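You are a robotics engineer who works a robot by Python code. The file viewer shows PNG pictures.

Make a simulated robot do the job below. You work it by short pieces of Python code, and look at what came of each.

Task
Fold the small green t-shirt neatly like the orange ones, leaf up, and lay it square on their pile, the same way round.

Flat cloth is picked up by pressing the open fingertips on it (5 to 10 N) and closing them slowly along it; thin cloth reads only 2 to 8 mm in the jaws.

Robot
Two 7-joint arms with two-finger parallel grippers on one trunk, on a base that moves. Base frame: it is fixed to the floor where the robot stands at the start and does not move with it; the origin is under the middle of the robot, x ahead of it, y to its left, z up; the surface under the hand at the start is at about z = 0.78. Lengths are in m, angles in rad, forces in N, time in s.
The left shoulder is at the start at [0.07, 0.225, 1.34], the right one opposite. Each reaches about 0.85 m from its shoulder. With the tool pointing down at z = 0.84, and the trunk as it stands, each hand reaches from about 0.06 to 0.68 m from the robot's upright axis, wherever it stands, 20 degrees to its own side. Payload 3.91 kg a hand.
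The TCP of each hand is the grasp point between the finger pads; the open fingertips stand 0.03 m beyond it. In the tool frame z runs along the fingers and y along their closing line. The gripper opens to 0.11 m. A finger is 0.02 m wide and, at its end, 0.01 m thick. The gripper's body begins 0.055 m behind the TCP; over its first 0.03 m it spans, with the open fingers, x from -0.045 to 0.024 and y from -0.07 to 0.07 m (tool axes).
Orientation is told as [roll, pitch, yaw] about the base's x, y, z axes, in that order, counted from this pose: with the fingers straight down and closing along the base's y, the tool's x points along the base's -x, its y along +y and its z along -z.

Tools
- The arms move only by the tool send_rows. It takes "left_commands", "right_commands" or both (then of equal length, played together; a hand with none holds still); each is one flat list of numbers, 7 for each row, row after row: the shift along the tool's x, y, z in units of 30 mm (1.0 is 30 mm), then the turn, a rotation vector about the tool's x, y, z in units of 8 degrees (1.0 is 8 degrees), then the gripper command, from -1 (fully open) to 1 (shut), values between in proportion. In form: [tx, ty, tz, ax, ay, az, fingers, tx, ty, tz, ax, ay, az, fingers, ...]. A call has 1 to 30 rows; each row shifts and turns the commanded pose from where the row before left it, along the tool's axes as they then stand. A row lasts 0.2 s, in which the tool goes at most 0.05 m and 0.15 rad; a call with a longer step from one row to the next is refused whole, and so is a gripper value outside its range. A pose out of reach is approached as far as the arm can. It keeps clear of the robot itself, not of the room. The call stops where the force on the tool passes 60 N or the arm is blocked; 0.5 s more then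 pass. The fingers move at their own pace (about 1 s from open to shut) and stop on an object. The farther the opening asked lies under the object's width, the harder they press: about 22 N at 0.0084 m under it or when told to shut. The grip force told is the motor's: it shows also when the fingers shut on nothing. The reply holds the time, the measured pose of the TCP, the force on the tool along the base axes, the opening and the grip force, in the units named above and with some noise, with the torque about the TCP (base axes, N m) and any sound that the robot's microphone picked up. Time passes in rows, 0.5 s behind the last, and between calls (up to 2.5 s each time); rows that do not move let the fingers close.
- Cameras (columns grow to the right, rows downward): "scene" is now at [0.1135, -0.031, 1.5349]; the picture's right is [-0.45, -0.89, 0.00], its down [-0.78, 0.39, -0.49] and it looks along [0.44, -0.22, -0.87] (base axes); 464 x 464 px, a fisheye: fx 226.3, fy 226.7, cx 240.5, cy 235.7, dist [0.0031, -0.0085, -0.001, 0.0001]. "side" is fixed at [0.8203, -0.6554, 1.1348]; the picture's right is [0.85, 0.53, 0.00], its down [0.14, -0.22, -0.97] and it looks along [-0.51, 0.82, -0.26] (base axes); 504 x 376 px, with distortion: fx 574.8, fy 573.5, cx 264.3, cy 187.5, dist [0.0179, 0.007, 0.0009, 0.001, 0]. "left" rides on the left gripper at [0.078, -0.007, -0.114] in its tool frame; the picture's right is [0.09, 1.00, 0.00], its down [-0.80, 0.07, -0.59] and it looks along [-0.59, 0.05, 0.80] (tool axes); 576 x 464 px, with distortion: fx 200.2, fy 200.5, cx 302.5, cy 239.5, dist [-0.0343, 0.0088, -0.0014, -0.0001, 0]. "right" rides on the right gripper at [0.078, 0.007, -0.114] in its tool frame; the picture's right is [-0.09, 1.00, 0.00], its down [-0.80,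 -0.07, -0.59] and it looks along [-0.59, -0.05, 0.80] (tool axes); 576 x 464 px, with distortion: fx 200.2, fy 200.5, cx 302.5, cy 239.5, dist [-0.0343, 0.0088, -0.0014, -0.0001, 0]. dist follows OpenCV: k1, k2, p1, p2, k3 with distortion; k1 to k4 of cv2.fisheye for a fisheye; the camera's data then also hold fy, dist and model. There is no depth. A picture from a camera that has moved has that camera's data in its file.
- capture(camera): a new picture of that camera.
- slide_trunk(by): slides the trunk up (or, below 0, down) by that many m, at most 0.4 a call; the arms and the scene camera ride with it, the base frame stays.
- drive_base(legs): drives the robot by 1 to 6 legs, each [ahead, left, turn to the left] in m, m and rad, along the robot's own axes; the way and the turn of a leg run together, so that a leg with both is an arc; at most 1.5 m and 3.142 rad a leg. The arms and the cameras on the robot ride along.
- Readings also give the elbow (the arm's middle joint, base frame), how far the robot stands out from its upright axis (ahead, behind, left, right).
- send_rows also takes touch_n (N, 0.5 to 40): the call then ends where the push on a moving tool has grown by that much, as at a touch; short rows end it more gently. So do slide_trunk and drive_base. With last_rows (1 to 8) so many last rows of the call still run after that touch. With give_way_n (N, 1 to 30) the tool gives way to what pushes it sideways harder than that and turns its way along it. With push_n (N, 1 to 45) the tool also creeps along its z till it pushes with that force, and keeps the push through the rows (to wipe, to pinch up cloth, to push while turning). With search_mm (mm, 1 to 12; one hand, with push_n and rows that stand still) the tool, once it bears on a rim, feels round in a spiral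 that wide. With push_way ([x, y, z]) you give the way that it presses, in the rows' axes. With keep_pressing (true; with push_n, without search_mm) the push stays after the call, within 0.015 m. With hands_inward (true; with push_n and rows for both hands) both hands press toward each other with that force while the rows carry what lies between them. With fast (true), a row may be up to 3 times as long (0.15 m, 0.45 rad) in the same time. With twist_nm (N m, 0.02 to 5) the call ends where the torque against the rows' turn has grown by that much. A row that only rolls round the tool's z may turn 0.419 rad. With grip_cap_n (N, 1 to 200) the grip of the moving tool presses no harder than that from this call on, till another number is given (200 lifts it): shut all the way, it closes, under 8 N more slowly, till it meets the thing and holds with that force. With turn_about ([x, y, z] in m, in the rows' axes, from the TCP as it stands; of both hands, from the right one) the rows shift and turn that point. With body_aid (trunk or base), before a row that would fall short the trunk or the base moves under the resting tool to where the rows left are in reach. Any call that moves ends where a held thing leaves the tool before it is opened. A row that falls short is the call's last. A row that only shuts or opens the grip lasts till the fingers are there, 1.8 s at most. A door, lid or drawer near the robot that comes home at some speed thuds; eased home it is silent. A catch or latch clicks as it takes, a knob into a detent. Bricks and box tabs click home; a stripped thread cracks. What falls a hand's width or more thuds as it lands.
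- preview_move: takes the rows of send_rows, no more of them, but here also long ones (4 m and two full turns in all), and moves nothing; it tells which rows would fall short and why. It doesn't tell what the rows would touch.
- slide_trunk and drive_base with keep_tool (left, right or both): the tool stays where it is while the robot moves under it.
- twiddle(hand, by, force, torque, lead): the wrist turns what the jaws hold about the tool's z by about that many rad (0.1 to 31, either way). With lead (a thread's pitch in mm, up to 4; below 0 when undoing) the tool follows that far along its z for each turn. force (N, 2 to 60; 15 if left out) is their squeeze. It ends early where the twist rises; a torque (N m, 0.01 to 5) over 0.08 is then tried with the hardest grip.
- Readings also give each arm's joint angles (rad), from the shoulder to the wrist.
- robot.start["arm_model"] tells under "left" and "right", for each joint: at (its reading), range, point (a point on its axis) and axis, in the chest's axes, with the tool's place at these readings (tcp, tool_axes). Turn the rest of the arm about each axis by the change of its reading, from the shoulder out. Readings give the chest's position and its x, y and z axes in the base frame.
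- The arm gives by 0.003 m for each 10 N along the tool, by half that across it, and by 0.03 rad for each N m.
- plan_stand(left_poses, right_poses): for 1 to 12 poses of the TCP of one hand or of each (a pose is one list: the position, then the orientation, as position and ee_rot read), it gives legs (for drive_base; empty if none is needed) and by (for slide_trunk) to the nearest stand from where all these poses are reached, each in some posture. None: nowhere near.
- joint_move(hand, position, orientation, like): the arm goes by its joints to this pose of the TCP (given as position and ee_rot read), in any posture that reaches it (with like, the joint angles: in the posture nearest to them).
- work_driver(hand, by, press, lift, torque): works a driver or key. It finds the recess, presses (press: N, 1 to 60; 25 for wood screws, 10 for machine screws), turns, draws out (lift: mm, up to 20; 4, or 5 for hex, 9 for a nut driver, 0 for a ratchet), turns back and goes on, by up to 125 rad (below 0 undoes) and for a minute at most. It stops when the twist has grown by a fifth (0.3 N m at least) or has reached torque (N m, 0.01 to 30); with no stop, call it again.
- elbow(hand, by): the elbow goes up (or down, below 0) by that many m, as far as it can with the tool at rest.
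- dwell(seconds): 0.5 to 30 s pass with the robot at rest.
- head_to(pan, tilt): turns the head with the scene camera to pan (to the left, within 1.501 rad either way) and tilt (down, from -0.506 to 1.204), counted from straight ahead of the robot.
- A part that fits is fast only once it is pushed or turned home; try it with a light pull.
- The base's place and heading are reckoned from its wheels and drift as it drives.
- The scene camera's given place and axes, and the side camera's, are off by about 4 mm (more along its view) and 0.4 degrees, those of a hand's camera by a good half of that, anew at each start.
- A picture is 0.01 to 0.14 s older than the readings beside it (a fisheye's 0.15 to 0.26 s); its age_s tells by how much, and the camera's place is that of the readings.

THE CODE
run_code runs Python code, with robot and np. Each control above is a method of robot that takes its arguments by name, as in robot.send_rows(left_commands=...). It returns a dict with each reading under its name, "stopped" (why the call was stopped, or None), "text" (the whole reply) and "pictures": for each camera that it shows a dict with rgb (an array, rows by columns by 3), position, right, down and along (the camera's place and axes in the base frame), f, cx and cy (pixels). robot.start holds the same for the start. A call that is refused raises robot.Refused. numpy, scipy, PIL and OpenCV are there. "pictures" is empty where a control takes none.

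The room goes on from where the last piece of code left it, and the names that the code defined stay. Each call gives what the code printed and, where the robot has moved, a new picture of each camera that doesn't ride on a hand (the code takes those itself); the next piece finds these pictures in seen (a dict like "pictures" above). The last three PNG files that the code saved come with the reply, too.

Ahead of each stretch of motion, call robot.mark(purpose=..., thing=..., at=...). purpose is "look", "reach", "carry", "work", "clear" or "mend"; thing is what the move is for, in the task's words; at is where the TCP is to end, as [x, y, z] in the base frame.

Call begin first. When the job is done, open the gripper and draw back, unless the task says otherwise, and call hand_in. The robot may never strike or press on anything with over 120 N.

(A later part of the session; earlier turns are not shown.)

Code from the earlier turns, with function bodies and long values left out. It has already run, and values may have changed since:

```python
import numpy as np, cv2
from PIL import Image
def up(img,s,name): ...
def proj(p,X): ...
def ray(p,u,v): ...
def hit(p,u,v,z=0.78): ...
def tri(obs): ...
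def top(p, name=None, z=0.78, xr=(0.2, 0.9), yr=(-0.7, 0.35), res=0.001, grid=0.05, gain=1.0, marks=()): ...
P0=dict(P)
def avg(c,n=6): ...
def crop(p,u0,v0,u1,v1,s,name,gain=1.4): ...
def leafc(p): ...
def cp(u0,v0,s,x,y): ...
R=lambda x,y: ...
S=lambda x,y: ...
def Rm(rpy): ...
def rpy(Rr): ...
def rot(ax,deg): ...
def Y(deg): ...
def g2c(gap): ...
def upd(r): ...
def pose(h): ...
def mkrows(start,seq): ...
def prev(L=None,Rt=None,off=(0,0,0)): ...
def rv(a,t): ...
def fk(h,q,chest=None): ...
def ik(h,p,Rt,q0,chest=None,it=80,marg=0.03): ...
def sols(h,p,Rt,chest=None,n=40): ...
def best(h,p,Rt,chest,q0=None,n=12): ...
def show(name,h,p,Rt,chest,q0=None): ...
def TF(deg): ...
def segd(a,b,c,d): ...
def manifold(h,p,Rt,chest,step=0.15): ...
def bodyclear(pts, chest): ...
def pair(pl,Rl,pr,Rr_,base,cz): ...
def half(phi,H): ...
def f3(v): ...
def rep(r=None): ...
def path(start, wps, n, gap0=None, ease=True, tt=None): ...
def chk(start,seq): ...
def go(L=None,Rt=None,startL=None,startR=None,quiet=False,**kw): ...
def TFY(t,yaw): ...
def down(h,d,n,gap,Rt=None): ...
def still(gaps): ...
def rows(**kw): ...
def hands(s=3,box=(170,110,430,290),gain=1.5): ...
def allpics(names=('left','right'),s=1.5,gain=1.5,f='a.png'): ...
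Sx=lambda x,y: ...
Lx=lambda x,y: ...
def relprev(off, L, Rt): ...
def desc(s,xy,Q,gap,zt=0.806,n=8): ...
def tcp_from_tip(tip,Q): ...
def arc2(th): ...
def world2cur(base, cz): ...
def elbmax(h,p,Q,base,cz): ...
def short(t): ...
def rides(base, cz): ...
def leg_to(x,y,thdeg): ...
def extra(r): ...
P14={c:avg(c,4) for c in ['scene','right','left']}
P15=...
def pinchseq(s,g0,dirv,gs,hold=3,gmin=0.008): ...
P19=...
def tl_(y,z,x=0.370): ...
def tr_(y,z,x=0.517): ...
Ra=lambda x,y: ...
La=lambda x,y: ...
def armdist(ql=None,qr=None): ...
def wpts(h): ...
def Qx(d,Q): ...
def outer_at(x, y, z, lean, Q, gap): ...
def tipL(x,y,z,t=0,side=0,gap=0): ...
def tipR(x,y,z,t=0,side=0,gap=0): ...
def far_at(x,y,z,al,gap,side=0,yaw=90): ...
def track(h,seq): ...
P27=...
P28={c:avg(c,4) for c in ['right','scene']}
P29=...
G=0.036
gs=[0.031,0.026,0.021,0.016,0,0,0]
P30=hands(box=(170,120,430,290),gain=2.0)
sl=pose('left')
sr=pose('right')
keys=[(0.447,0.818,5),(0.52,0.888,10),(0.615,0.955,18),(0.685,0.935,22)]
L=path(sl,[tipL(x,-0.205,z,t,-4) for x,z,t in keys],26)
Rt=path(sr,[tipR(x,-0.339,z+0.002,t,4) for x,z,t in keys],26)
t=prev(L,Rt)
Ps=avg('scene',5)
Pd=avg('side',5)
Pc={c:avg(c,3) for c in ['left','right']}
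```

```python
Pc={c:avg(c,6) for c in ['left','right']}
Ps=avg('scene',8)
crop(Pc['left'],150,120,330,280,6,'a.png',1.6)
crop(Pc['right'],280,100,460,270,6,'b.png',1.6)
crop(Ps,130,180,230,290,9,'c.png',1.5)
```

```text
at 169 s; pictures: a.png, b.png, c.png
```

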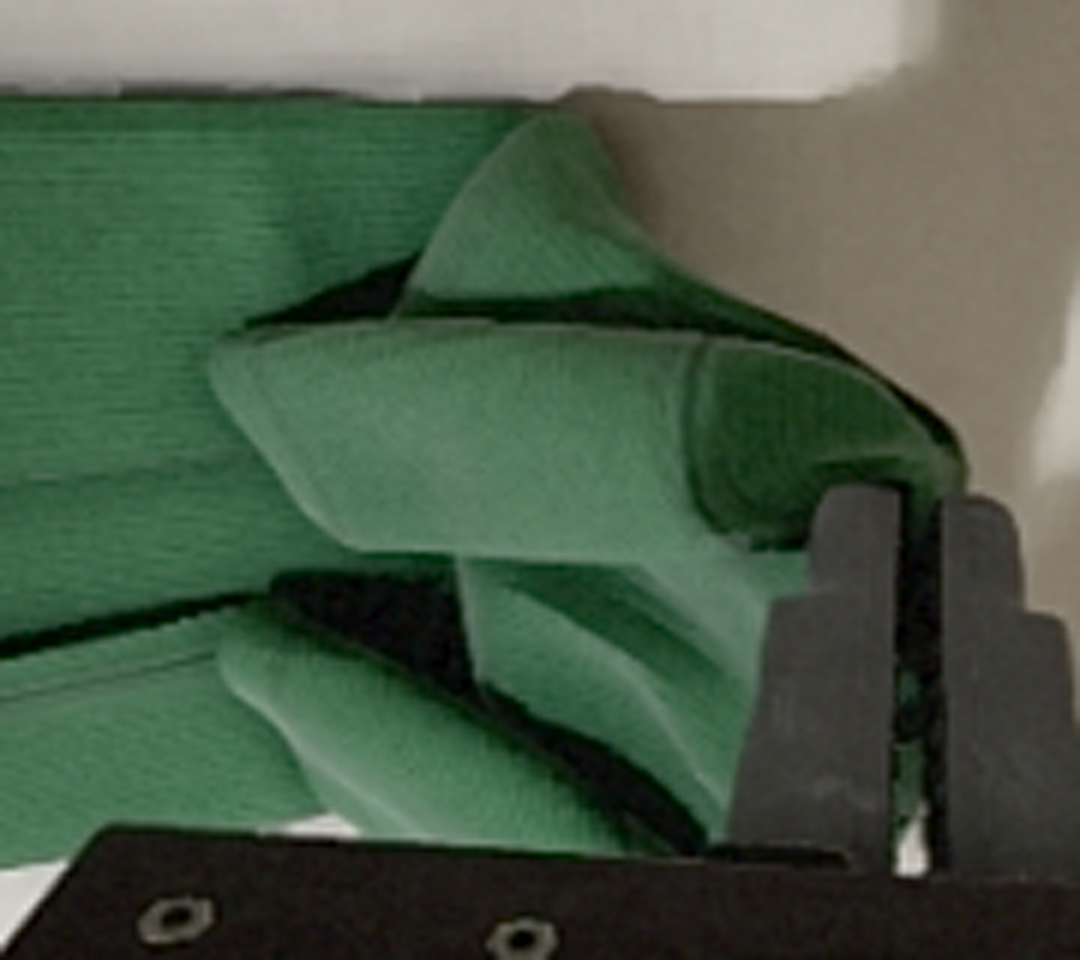

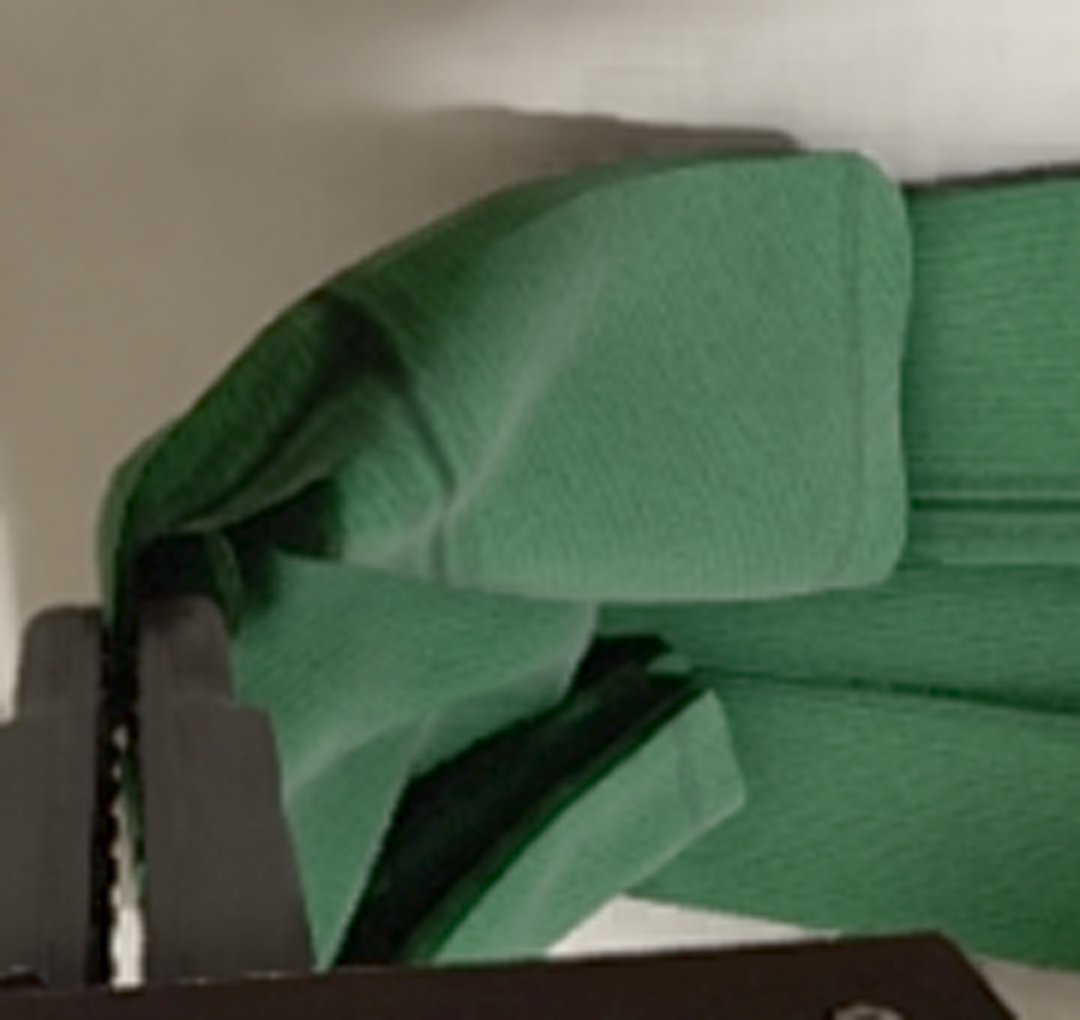

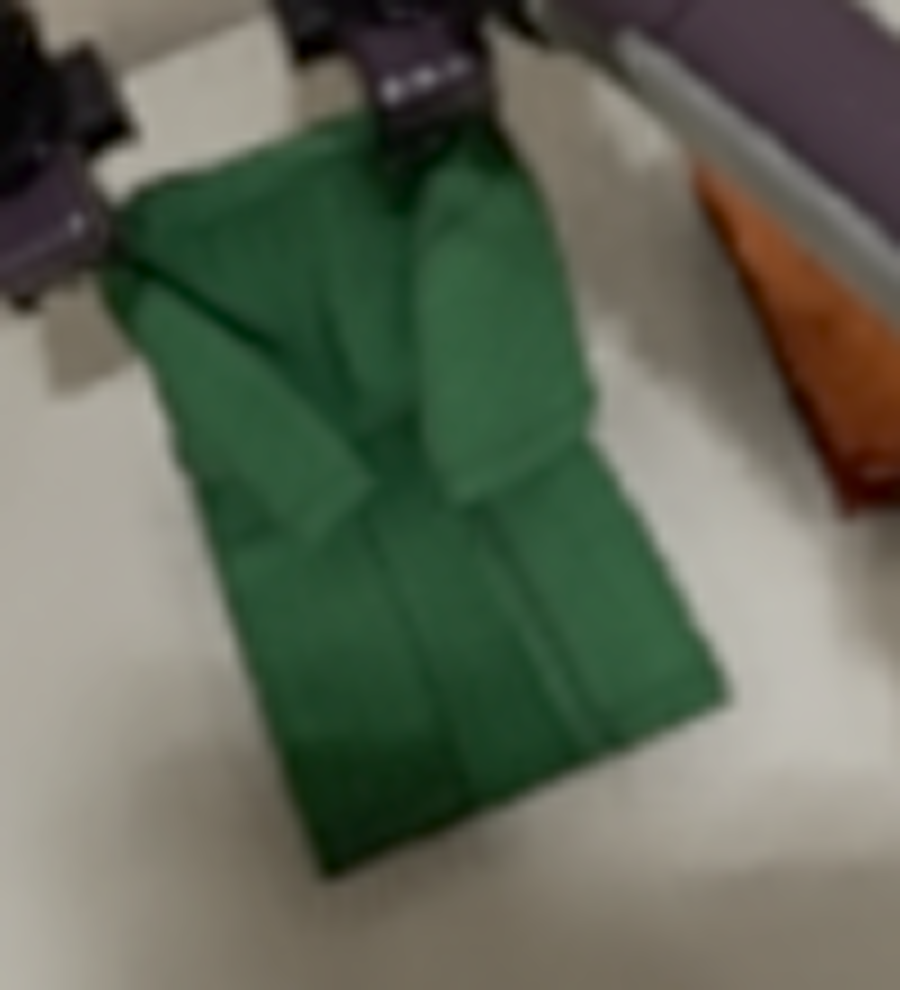

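```python
L_=lambda x,y:(Pc['left'],)+cp(150,120,6,x,y)
R_=lambda x,y:(Pc['right'],)+cp(280,100,6,x,y)
S_=lambda x,y:(Ps,)+cp(130,180,9,x,y)
for n,o in dict(A=[L_(212,360),R_(745,800),S_(312,545)],B=[L_(352,548),R_(712,692),S_(372,485)],C=[R_(890,170),S_(597,415)],D=[R_(895,570),L_(222,660),S_(455,500)]).items():
    X,e=tri(o); print(n,X.round(3),e)
print('hemL',hit(*S_(325,878),0.783).round(3),'hemR',hit(*S_(730,702),0.783).round(3))
print('bend L', hit(*L_(570,110),0.79).round(3), hit(*L_(540,112),0.79).round(3))
```

```text
A [ 0.59  -0.227  0.8  ] [array([ 0.4, -1. ]), array([-0.5,  1.6]), array([0.8, 0. ])]
B [ 0.605 -0.264  0.809] [array([-3.4, -3. ]), array([-1.,  1.]), array([ 0.9, -1.2])]
C [ 0.595 -0.365  0.798] [array([-1.8,  3. ]), array([ 0.7, -0. ])]
D [ 0.576 -0.294  0.808] [array([-1.4,  2.9]), array([ 0.1, -0.8]), array([ 1.1, -0.1])]
hemL [ 0.452 -0.178  0.783] hemR [ 0.45  -0.361  0.783]
bend L [ 0.664 -0.185  0.79 ] [ 0.658 -0.185  0.79 ]
at 169 s; pictures: none, as the robot has not moved
```

```python
L=path(pose('left'),[tipL(0.645,-0.206,0.942,23,-4),tipL(0.600,-0.207,0.930,24,-4)],8)
Rt=path(pose('right'),[tipR(0.645,-0.340,0.943,23,4),tipR(0.600,-0.342,0.931,24,4)],8)
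t=prev(L,Rt); print(short(t))
for tt_ in (10,18,24):
    L2=L+path(L[-1][:2],[tipL(0.54,-0.207,0.865,(24+tt_)/2,-4),tipL(0.485,-0.207,0.802,tt_,-4)],12)
    R2=Rt+path(Rt[-1][:2],[tipR(0.54,-0.342,0.865,(24+tt_)/2,4),tipR(0.485,-0.342,0.802,tt_,4)],12)
    print(tt_,short(prev(L2,R2)))
if 'every row' in t and 'short' not in t:
    robot.mark(purpose='work',thing='green t-shirt',at=[0.588,-0.342,0.958])
    r=go(L,Rt)
    Pc={c:avg(c,4) for c in ['left','right']}
    Ps=avg('scene',5)
    Image.fromarray(np.vstack([crop(Pc['left'],160,100,440,280,4,None,1.6),crop(Pc['right'],160,100,440,280,4,None,1.6)])).save('a.png')
    crop(Ps,120,180,230,290,8,'c.png',1.5)
```

```text
every row is in reach
10 every row is in reach
18 every row is in reach
24 every row is in reach
>> left joints allow a turn about the tool's z of: [4.363, -4.538] | right joints allow a turn about the tool's z of: [1.396, -4.363] | stops so far: 1
left [ 0.5874 -0.2055  0.9574] [ 23.9  -4.1 -89.8] F [ 2.5 -0.6 -1.1] gap 0.0034 20.6 q [ 1.41  0.38 -1.83  1.34 -0.92 -0.38  0.92] elb [0.338, 0.043, 1.298]
right [ 0.5878 -0.3439  0.9586] [-24.   -4.   89.9] F [ 0.8 -1.4 -2.5] gap 0.0034 22.3 q [ 0.39  0.01 -0.36  1.42 -0.3  -1.35 -0.89] elb [0.182, -0.496, 1.079]
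t 170.6 base [-0.0169, -0.2757, -0.01] chest [-0.013, -0.272, 1.3516] out [0.63, 0.26, 0.4, 0.28]
at 171 s; pictures: scene, side, a.png, c.png
```

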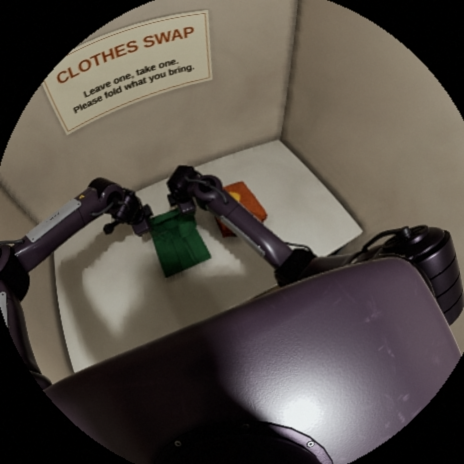

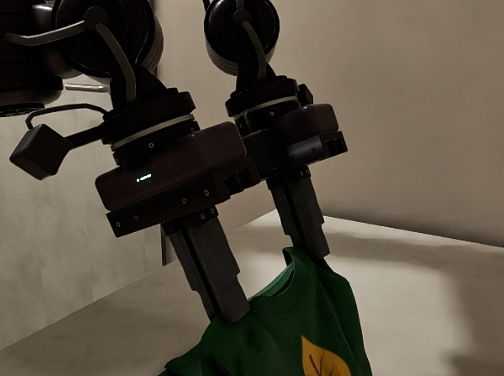

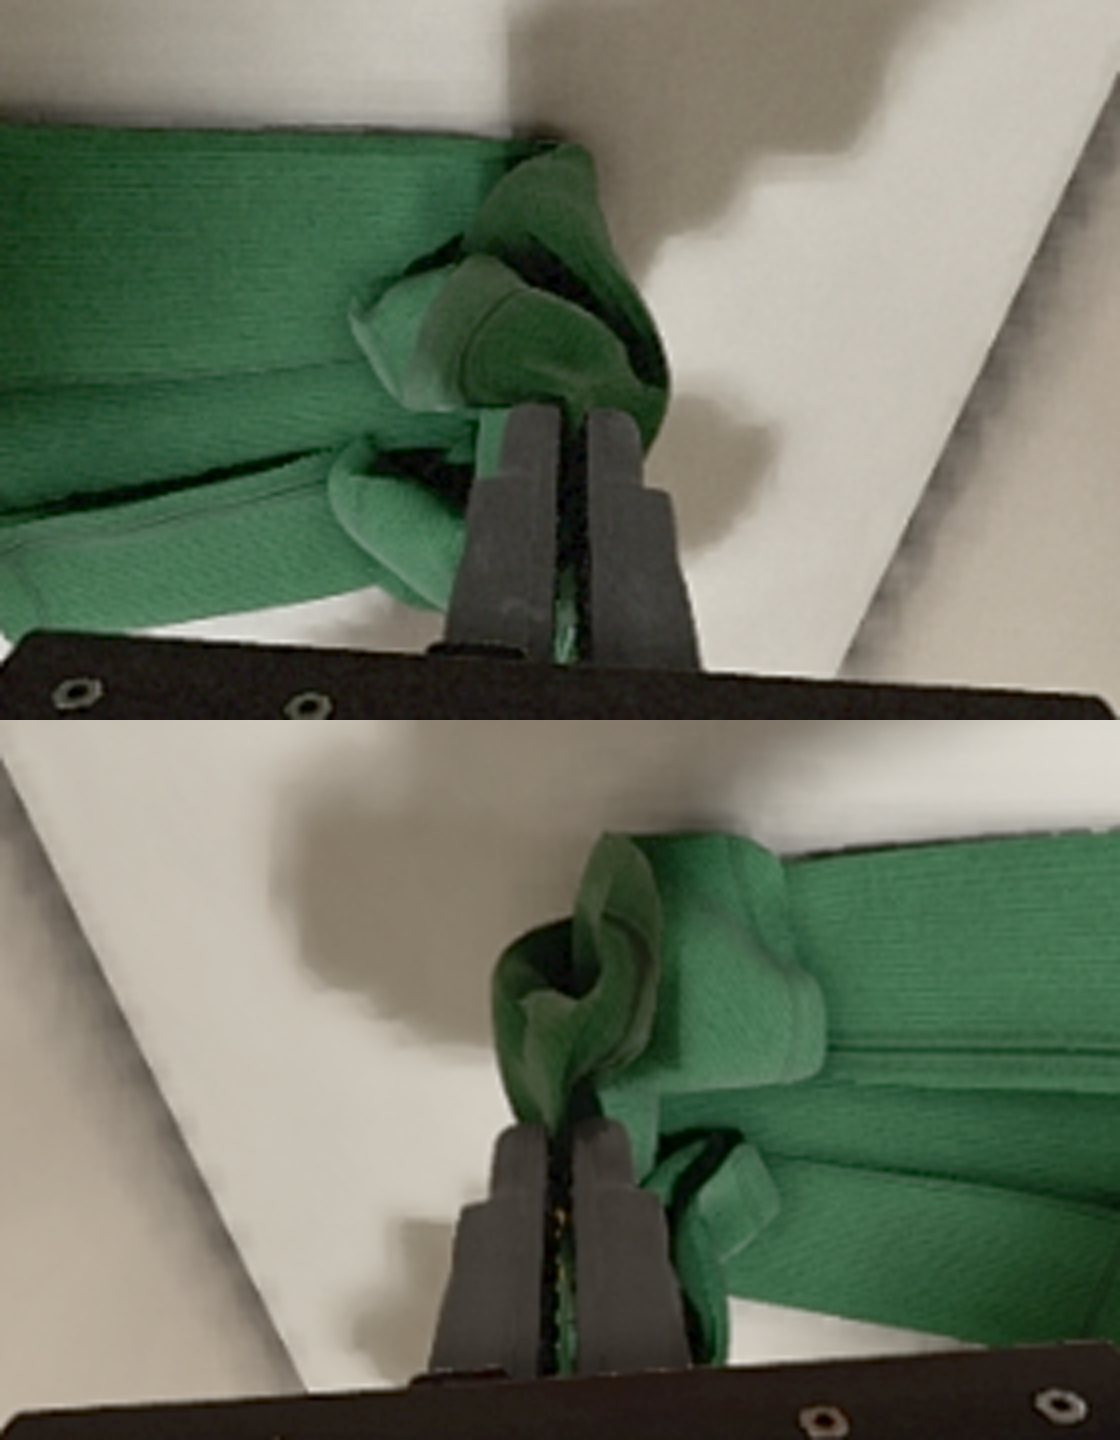

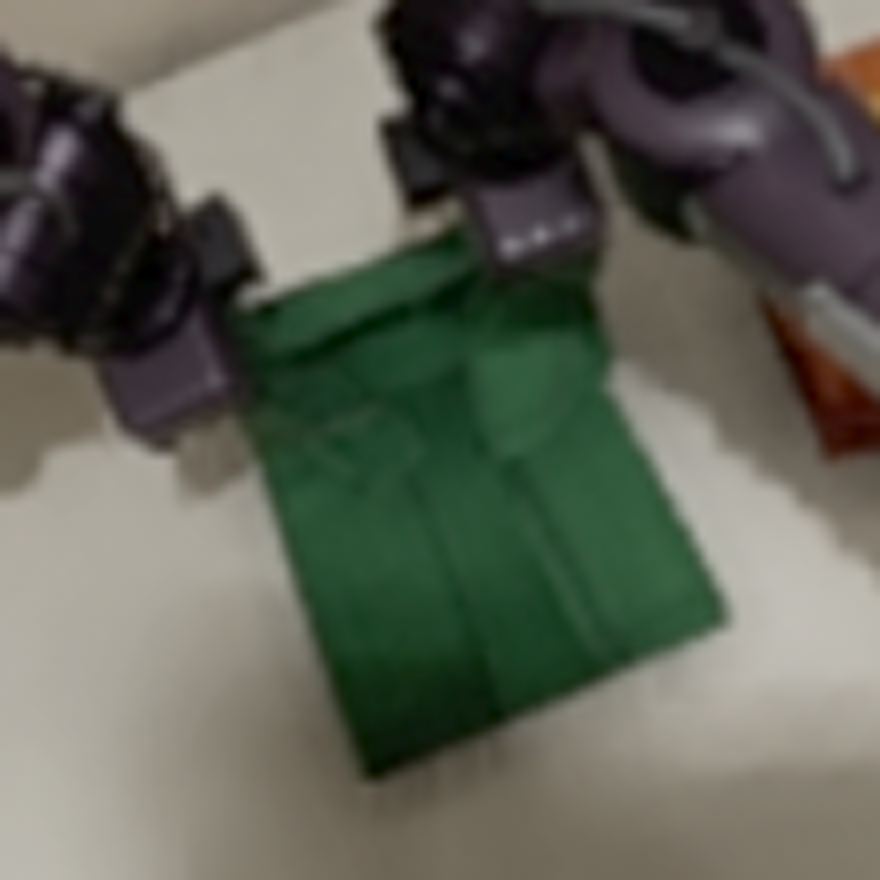

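```python
L_=lambda x,y:(Pc['left'],)+cp(160,100,4,x,y)
R_=lambda x,y:(Pc['right'],)+cp(160,100,4,x,y-720)
S_=lambda x,y:(Ps,)+cp(120,180,8,x,y)
for z in (0.785,0.80,0.815):
    print(z,'bendL',hit(*L_(592,165),z).round(3),'sleeveR bulge',hit(*R_(607,835),z).round(3),'end',hit(*R_(745,838),z).round(3),'scene',hit(*S_(612,355),z).round(3))
print('edgeR',hit(*R_(790,858),0.783).round(3),hit(*R_(1110,830),0.783).round(3))
print('edgeL',hit(*L_(10,125),0.783).round(3),hit(*L_(510,138),0.783).round(3))
print('hemL',hit(*S_(368,780),0.783).round(3),'hemR',hit(*S_(730,622),0.783).round(3))
Pc={c:avg(c,6) for c in ['left','right']}
crop(Pc['right'],260,110,390,230,8,'a.png',1.8)
crop(Pc['left'],220,120,350,240,8,'b.png',1.8)
Pd=avg('side',5); crop(Pd,120,230,400,376,4,'c.png',1.8)
```

```text
0.785 bendL [ 0.668 -0.192  0.785] sleeveR bulge [ 0.647 -0.37   0.785] end [ 0.601 -0.368  0.785] scene [ 0.611 -0.366  0.785]
0.8 bendL [ 0.661 -0.188  0.8  ] sleeveR bulge [ 0.641 -0.373  0.8  ] end [ 0.598 -0.371  0.8  ] scene [ 0.601 -0.365  0.8  ]
0.815 bendL [ 0.653 -0.184  0.815] sleeveR bulge [ 0.635 -0.377  0.815] end [ 0.594 -0.375  0.815] scene [ 0.591 -0.364  0.815]
edgeR [ 0.588 -0.362  0.783] [ 0.504 -0.368  0.783]
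edgeL [ 0.497 -0.184  0.783] [ 0.638 -0.185  0.783]
hemL [ 0.452 -0.178  0.783] hemR [ 0.45  -0.362  0.783]
at 171 s; pictures: a.png, b.png, c.png
```

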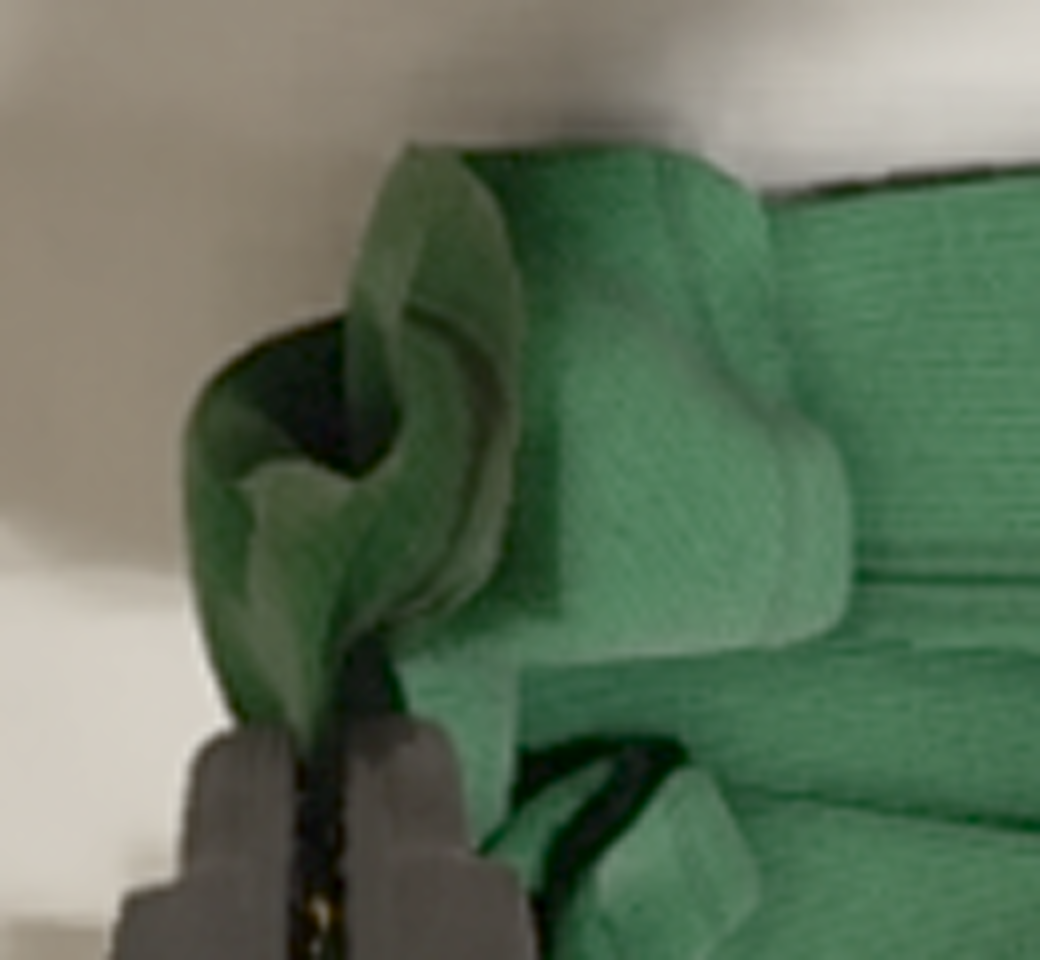

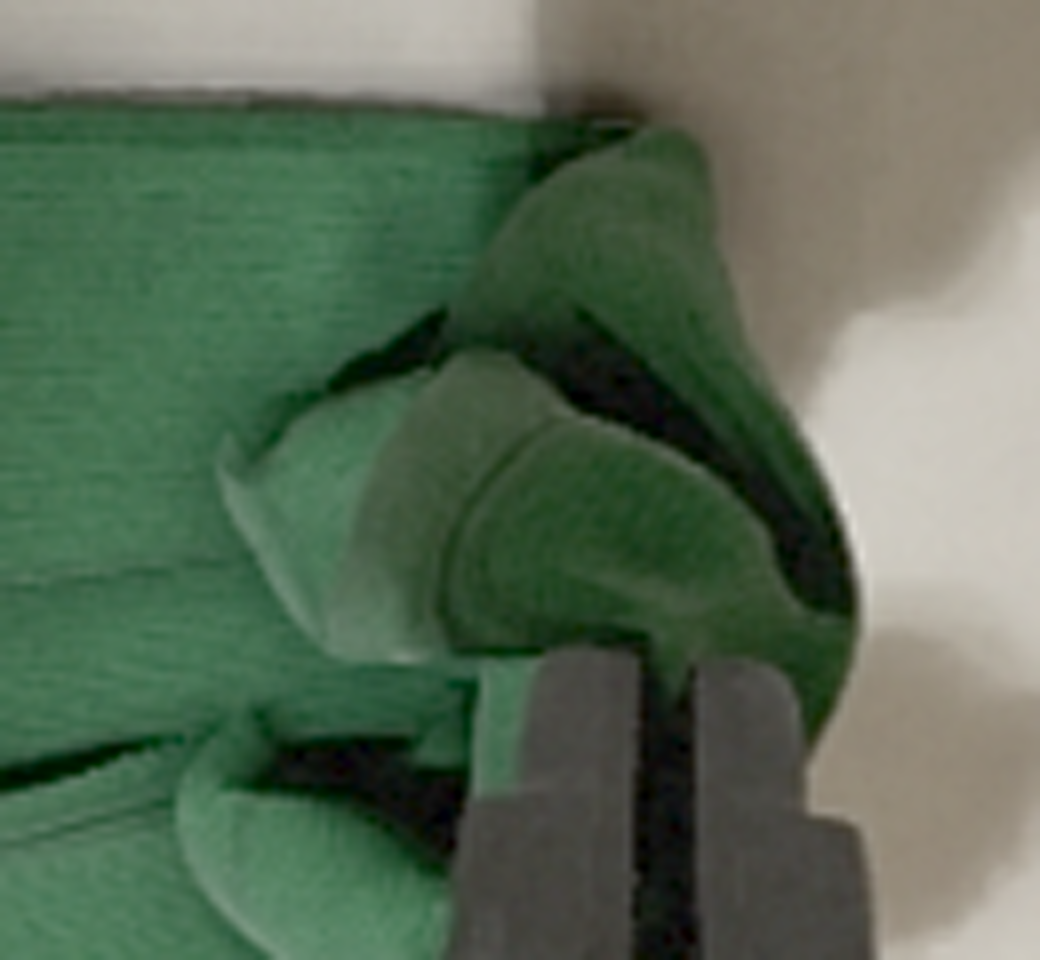

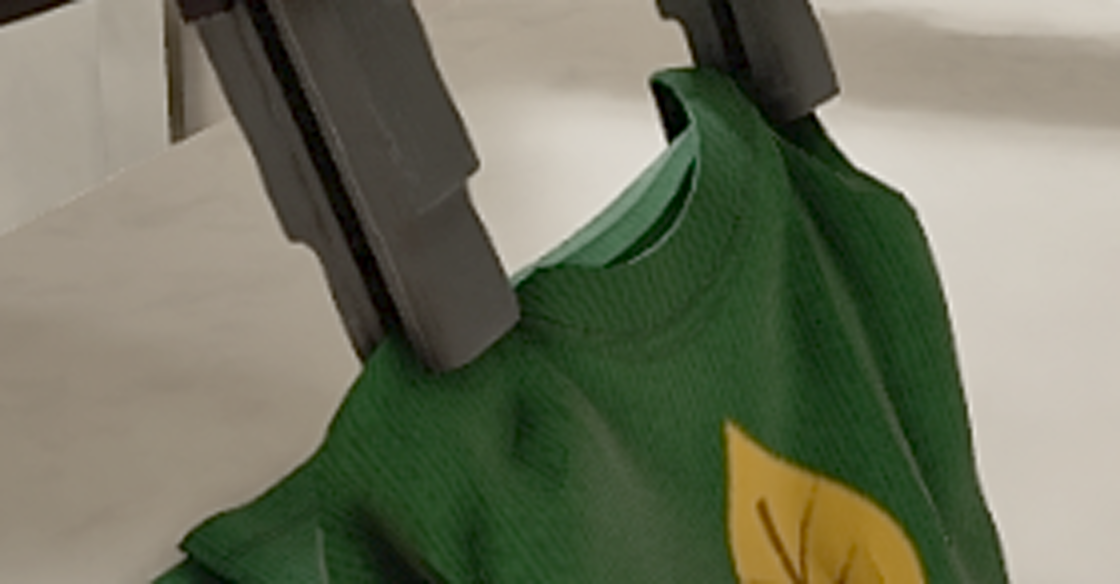

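```python
def epi(pa,u,v,pb,box,s,zs,im=None,col=(255,0,255)):
    if im is None: im=crop(pb,*box,s,None,1.8).copy()
    for z in zs:
        X=hit(pa,u,v,z); q=proj(pb,X)
        if np.isnan(q).any(): continue
        x=int((q[0]-box[0]+.5)*s); y=int((q[1]-box[1]+.5)*s)
        cv2.circle(im,(x,y),3,col,-1); cv2.putText(im,'%.3f,%.3f,%.3f'%tuple(X),(x+6,y+4),0,0.45,col,1)
    return im
box=(260,90,390,230)
im=epi(Pd,*cp(120,230,4,180,548),Pc['right'],box,8,np.arange(0.86,0.925,0.005))
im=epi(Pd,*cp(120,230,4,325,440),Pc['right'],box,8,np.arange(0.89,0.94,0.005),im,(255,255,0))
Image.fromarray(im).save('a.png')
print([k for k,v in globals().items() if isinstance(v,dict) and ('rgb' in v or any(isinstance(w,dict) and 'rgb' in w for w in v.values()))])
import os; print(os.listdir('.'))
```

```text
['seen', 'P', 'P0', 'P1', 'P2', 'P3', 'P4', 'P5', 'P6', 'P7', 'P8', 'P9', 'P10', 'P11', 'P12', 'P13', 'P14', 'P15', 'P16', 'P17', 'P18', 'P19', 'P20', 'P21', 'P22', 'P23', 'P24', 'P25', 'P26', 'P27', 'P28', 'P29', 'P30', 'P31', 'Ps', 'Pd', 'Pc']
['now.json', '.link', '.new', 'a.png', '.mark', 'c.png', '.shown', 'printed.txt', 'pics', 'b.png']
at 171 s; pictures: a.png
```

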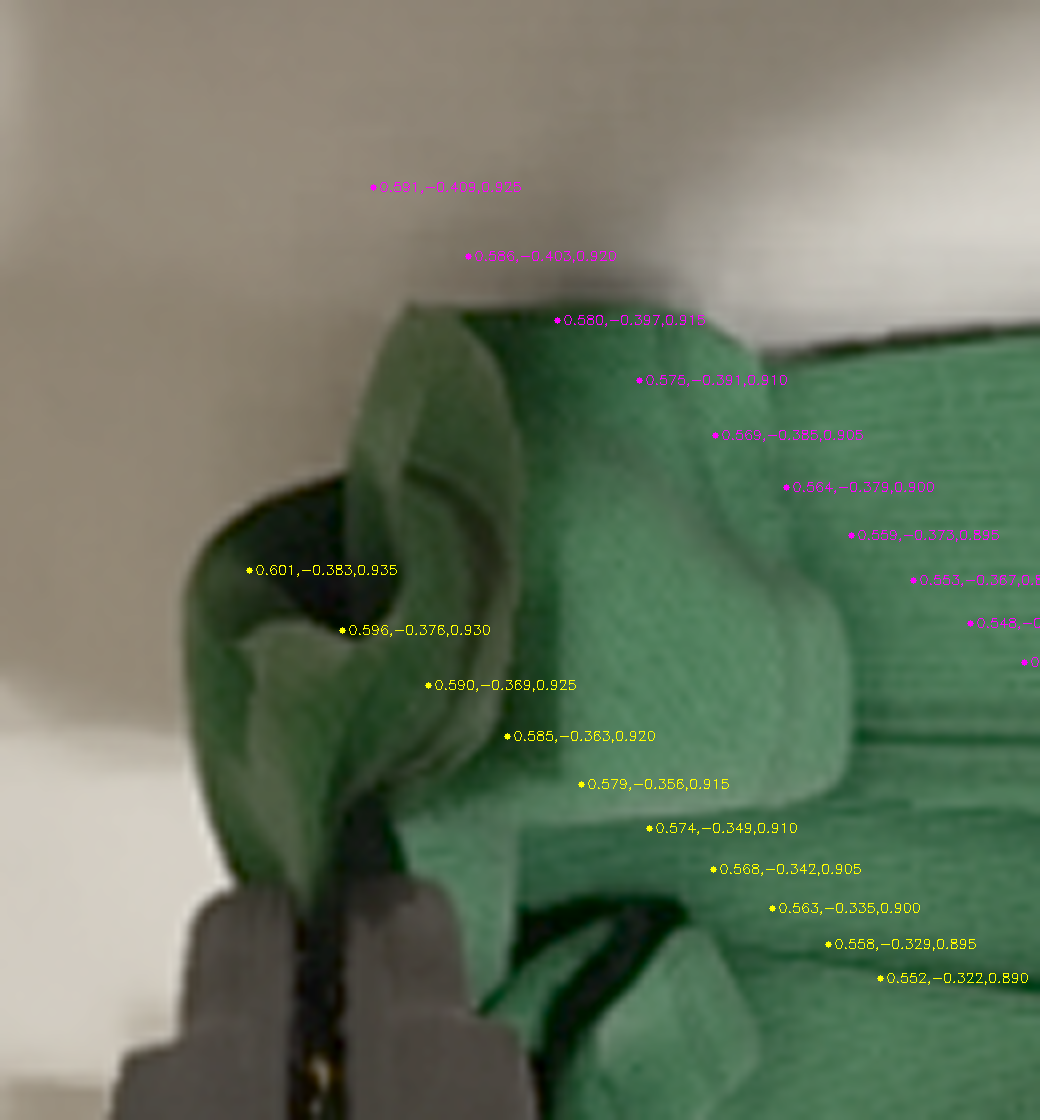

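```python
def getc(Pn,c):
    if 'rgb' in Pn: return None
    return Pn.get(c)
tiles=[]
for i in range(14,32):
    Pn=globals()['P%d'%i]
    print(i, list(Pn.keys()) if 'rgb' not in Pn else 'single', np.round(Pn['scene']['position'],3) if 'scene' in Pn else '')
    p=getc(Pn,'scene')
    if p is None: continue
    hsv=cv2.cvtColor(p['rgb'],cv2.COLOR_RGB2HSV); m=(hsv[...,0]>50)&(hsv[...,0]<85)&(hsv[...,1]>90)&(hsv[...,2]>35)
    ys,xs=np.nonzero(m); cx,cy=int(np.median(xs)),int(np.median(ys))
    cx=np.clip(cx,65,399); cy=np.clip(cy,65,399)
    t=crop(p,cx-65,cy-65,cx+65,cy+65,3,None,1.5).copy(); cv2.putText(t,str(i),(5,25),0,0.9,(255,255,0),2); tiles.append(t)
while len(tiles)%3: tiles.append(np.zeros_like(tiles[0]))
rows=[np.hstack(tiles[i:i+3]) for i in range(0,len(tiles),3)]
Image.fromarray(np.vstack(rows[:3])).save('a.png')
if len(rows)>3: Image.fromarray(np.vstack(rows[3:])).save('b.png')
```

```text
14 ['scene', 'right', 'left'] [ 0.088 -0.208  1.505]
15 ['left', 'right', 'side'] 
16 ['left', 'right'] 
17 ['right', 'left'] 
18 ['right'] 
19 ['scene', 'side', 'left', 'right'] [ 0.088 -0.208  1.505]
20 ['scene', 'side', 'left', 'right'] [ 0.093 -0.368  1.505]
21 ['scene', 'side', 'left', 'right'] [ 0.092 -0.369  1.505]
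22 ['scene', 'side', 'left', 'right'] [ 0.093 -0.369  1.505]
23 ['left', 'right'] 
24 ['right', 'scene'] [ 0.092 -0.368  1.505]
25 ['right', 'scene', 'left'] [ 0.093 -0.368  1.505]
26 ['right', 'scene', 'left'] [ 0.096 -0.304  1.505]
27 ['right'] 
28 ['right', 'scene'] [ 0.096 -0.303  1.545]
29 ['left', 'right'] 
30 ['left', 'right'] 
31 ['left', 'right', 'scene', 'side'] [ 0.098 -0.303  1.545]
at 171 s; pictures: a.png, b.png
```

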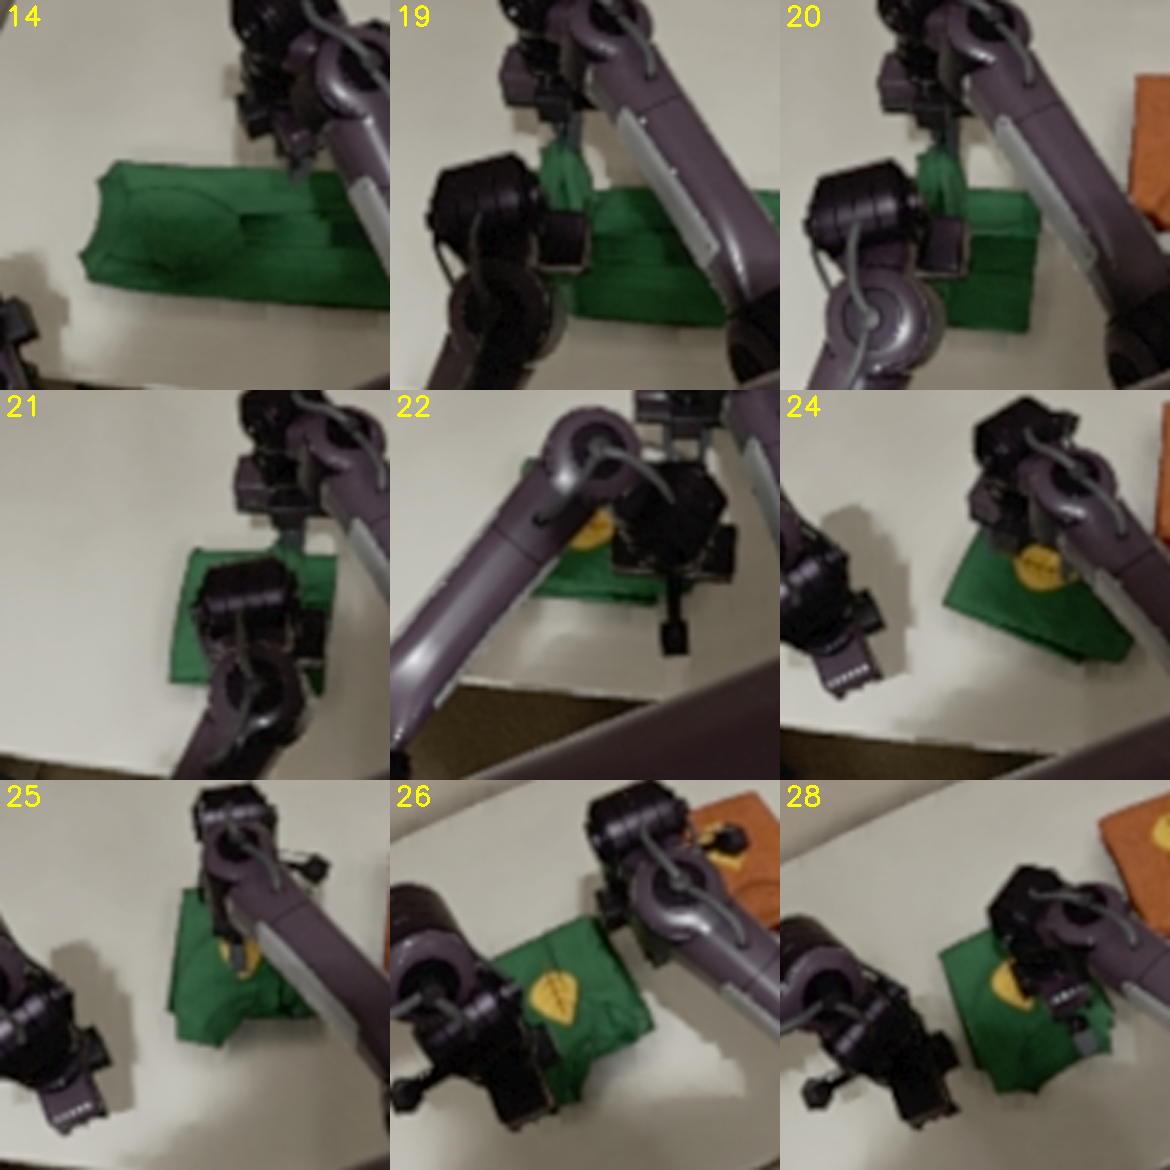

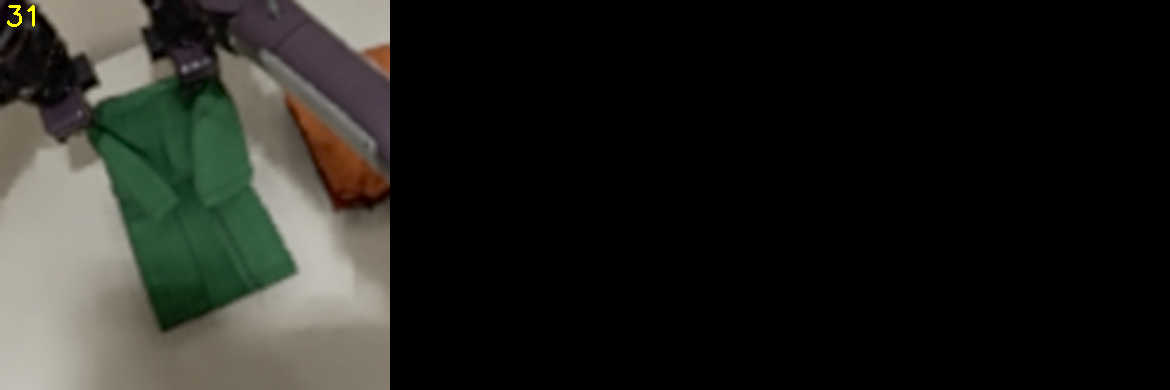

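```python
Image.fromarray(np.vstack([np.hstack([crop(P27['right'],120,60,500,290,2,None,1.7),crop(P28['right'],120,60,500,290,2,None,1.7)]),
 np.hstack([crop(P29['right'],120,60,500,290,2,None,1.7),crop(P30['right'],120,60,500,290,2,None,1.7)]),
 np.hstack([crop(P29['left'],120,60,500,290,2,None,1.7),crop(P30['left'],120,60,500,290,2,None,1.7)])])).save('a.png')
Image.fromarray(np.vstack([np.hstack([crop(P14['right'],0,0,576,300,1.4,None,1.7),crop(P14['left'],0,0,576,300,1.4,None,1.7)]),
 np.hstack([crop(P15['right'],0,0,576,300,1.4,None,1.7),crop(P15['left'],0,0,576,300,1.4,None,1.7)]),
 np.hstack([crop(P19['right'],0,0,576,300,1.4,None,1.7),crop(P19['left'],0,0,576,300,1.4,None,1.7)])])).save('b.png')
top(P0['scene'],'c.png',0.783,(0.25,0.9),(-0.7,0.3),0.001,0.05,1.4)
```

```text
at 171 s; pictures: a.png, b.png, c.png
```

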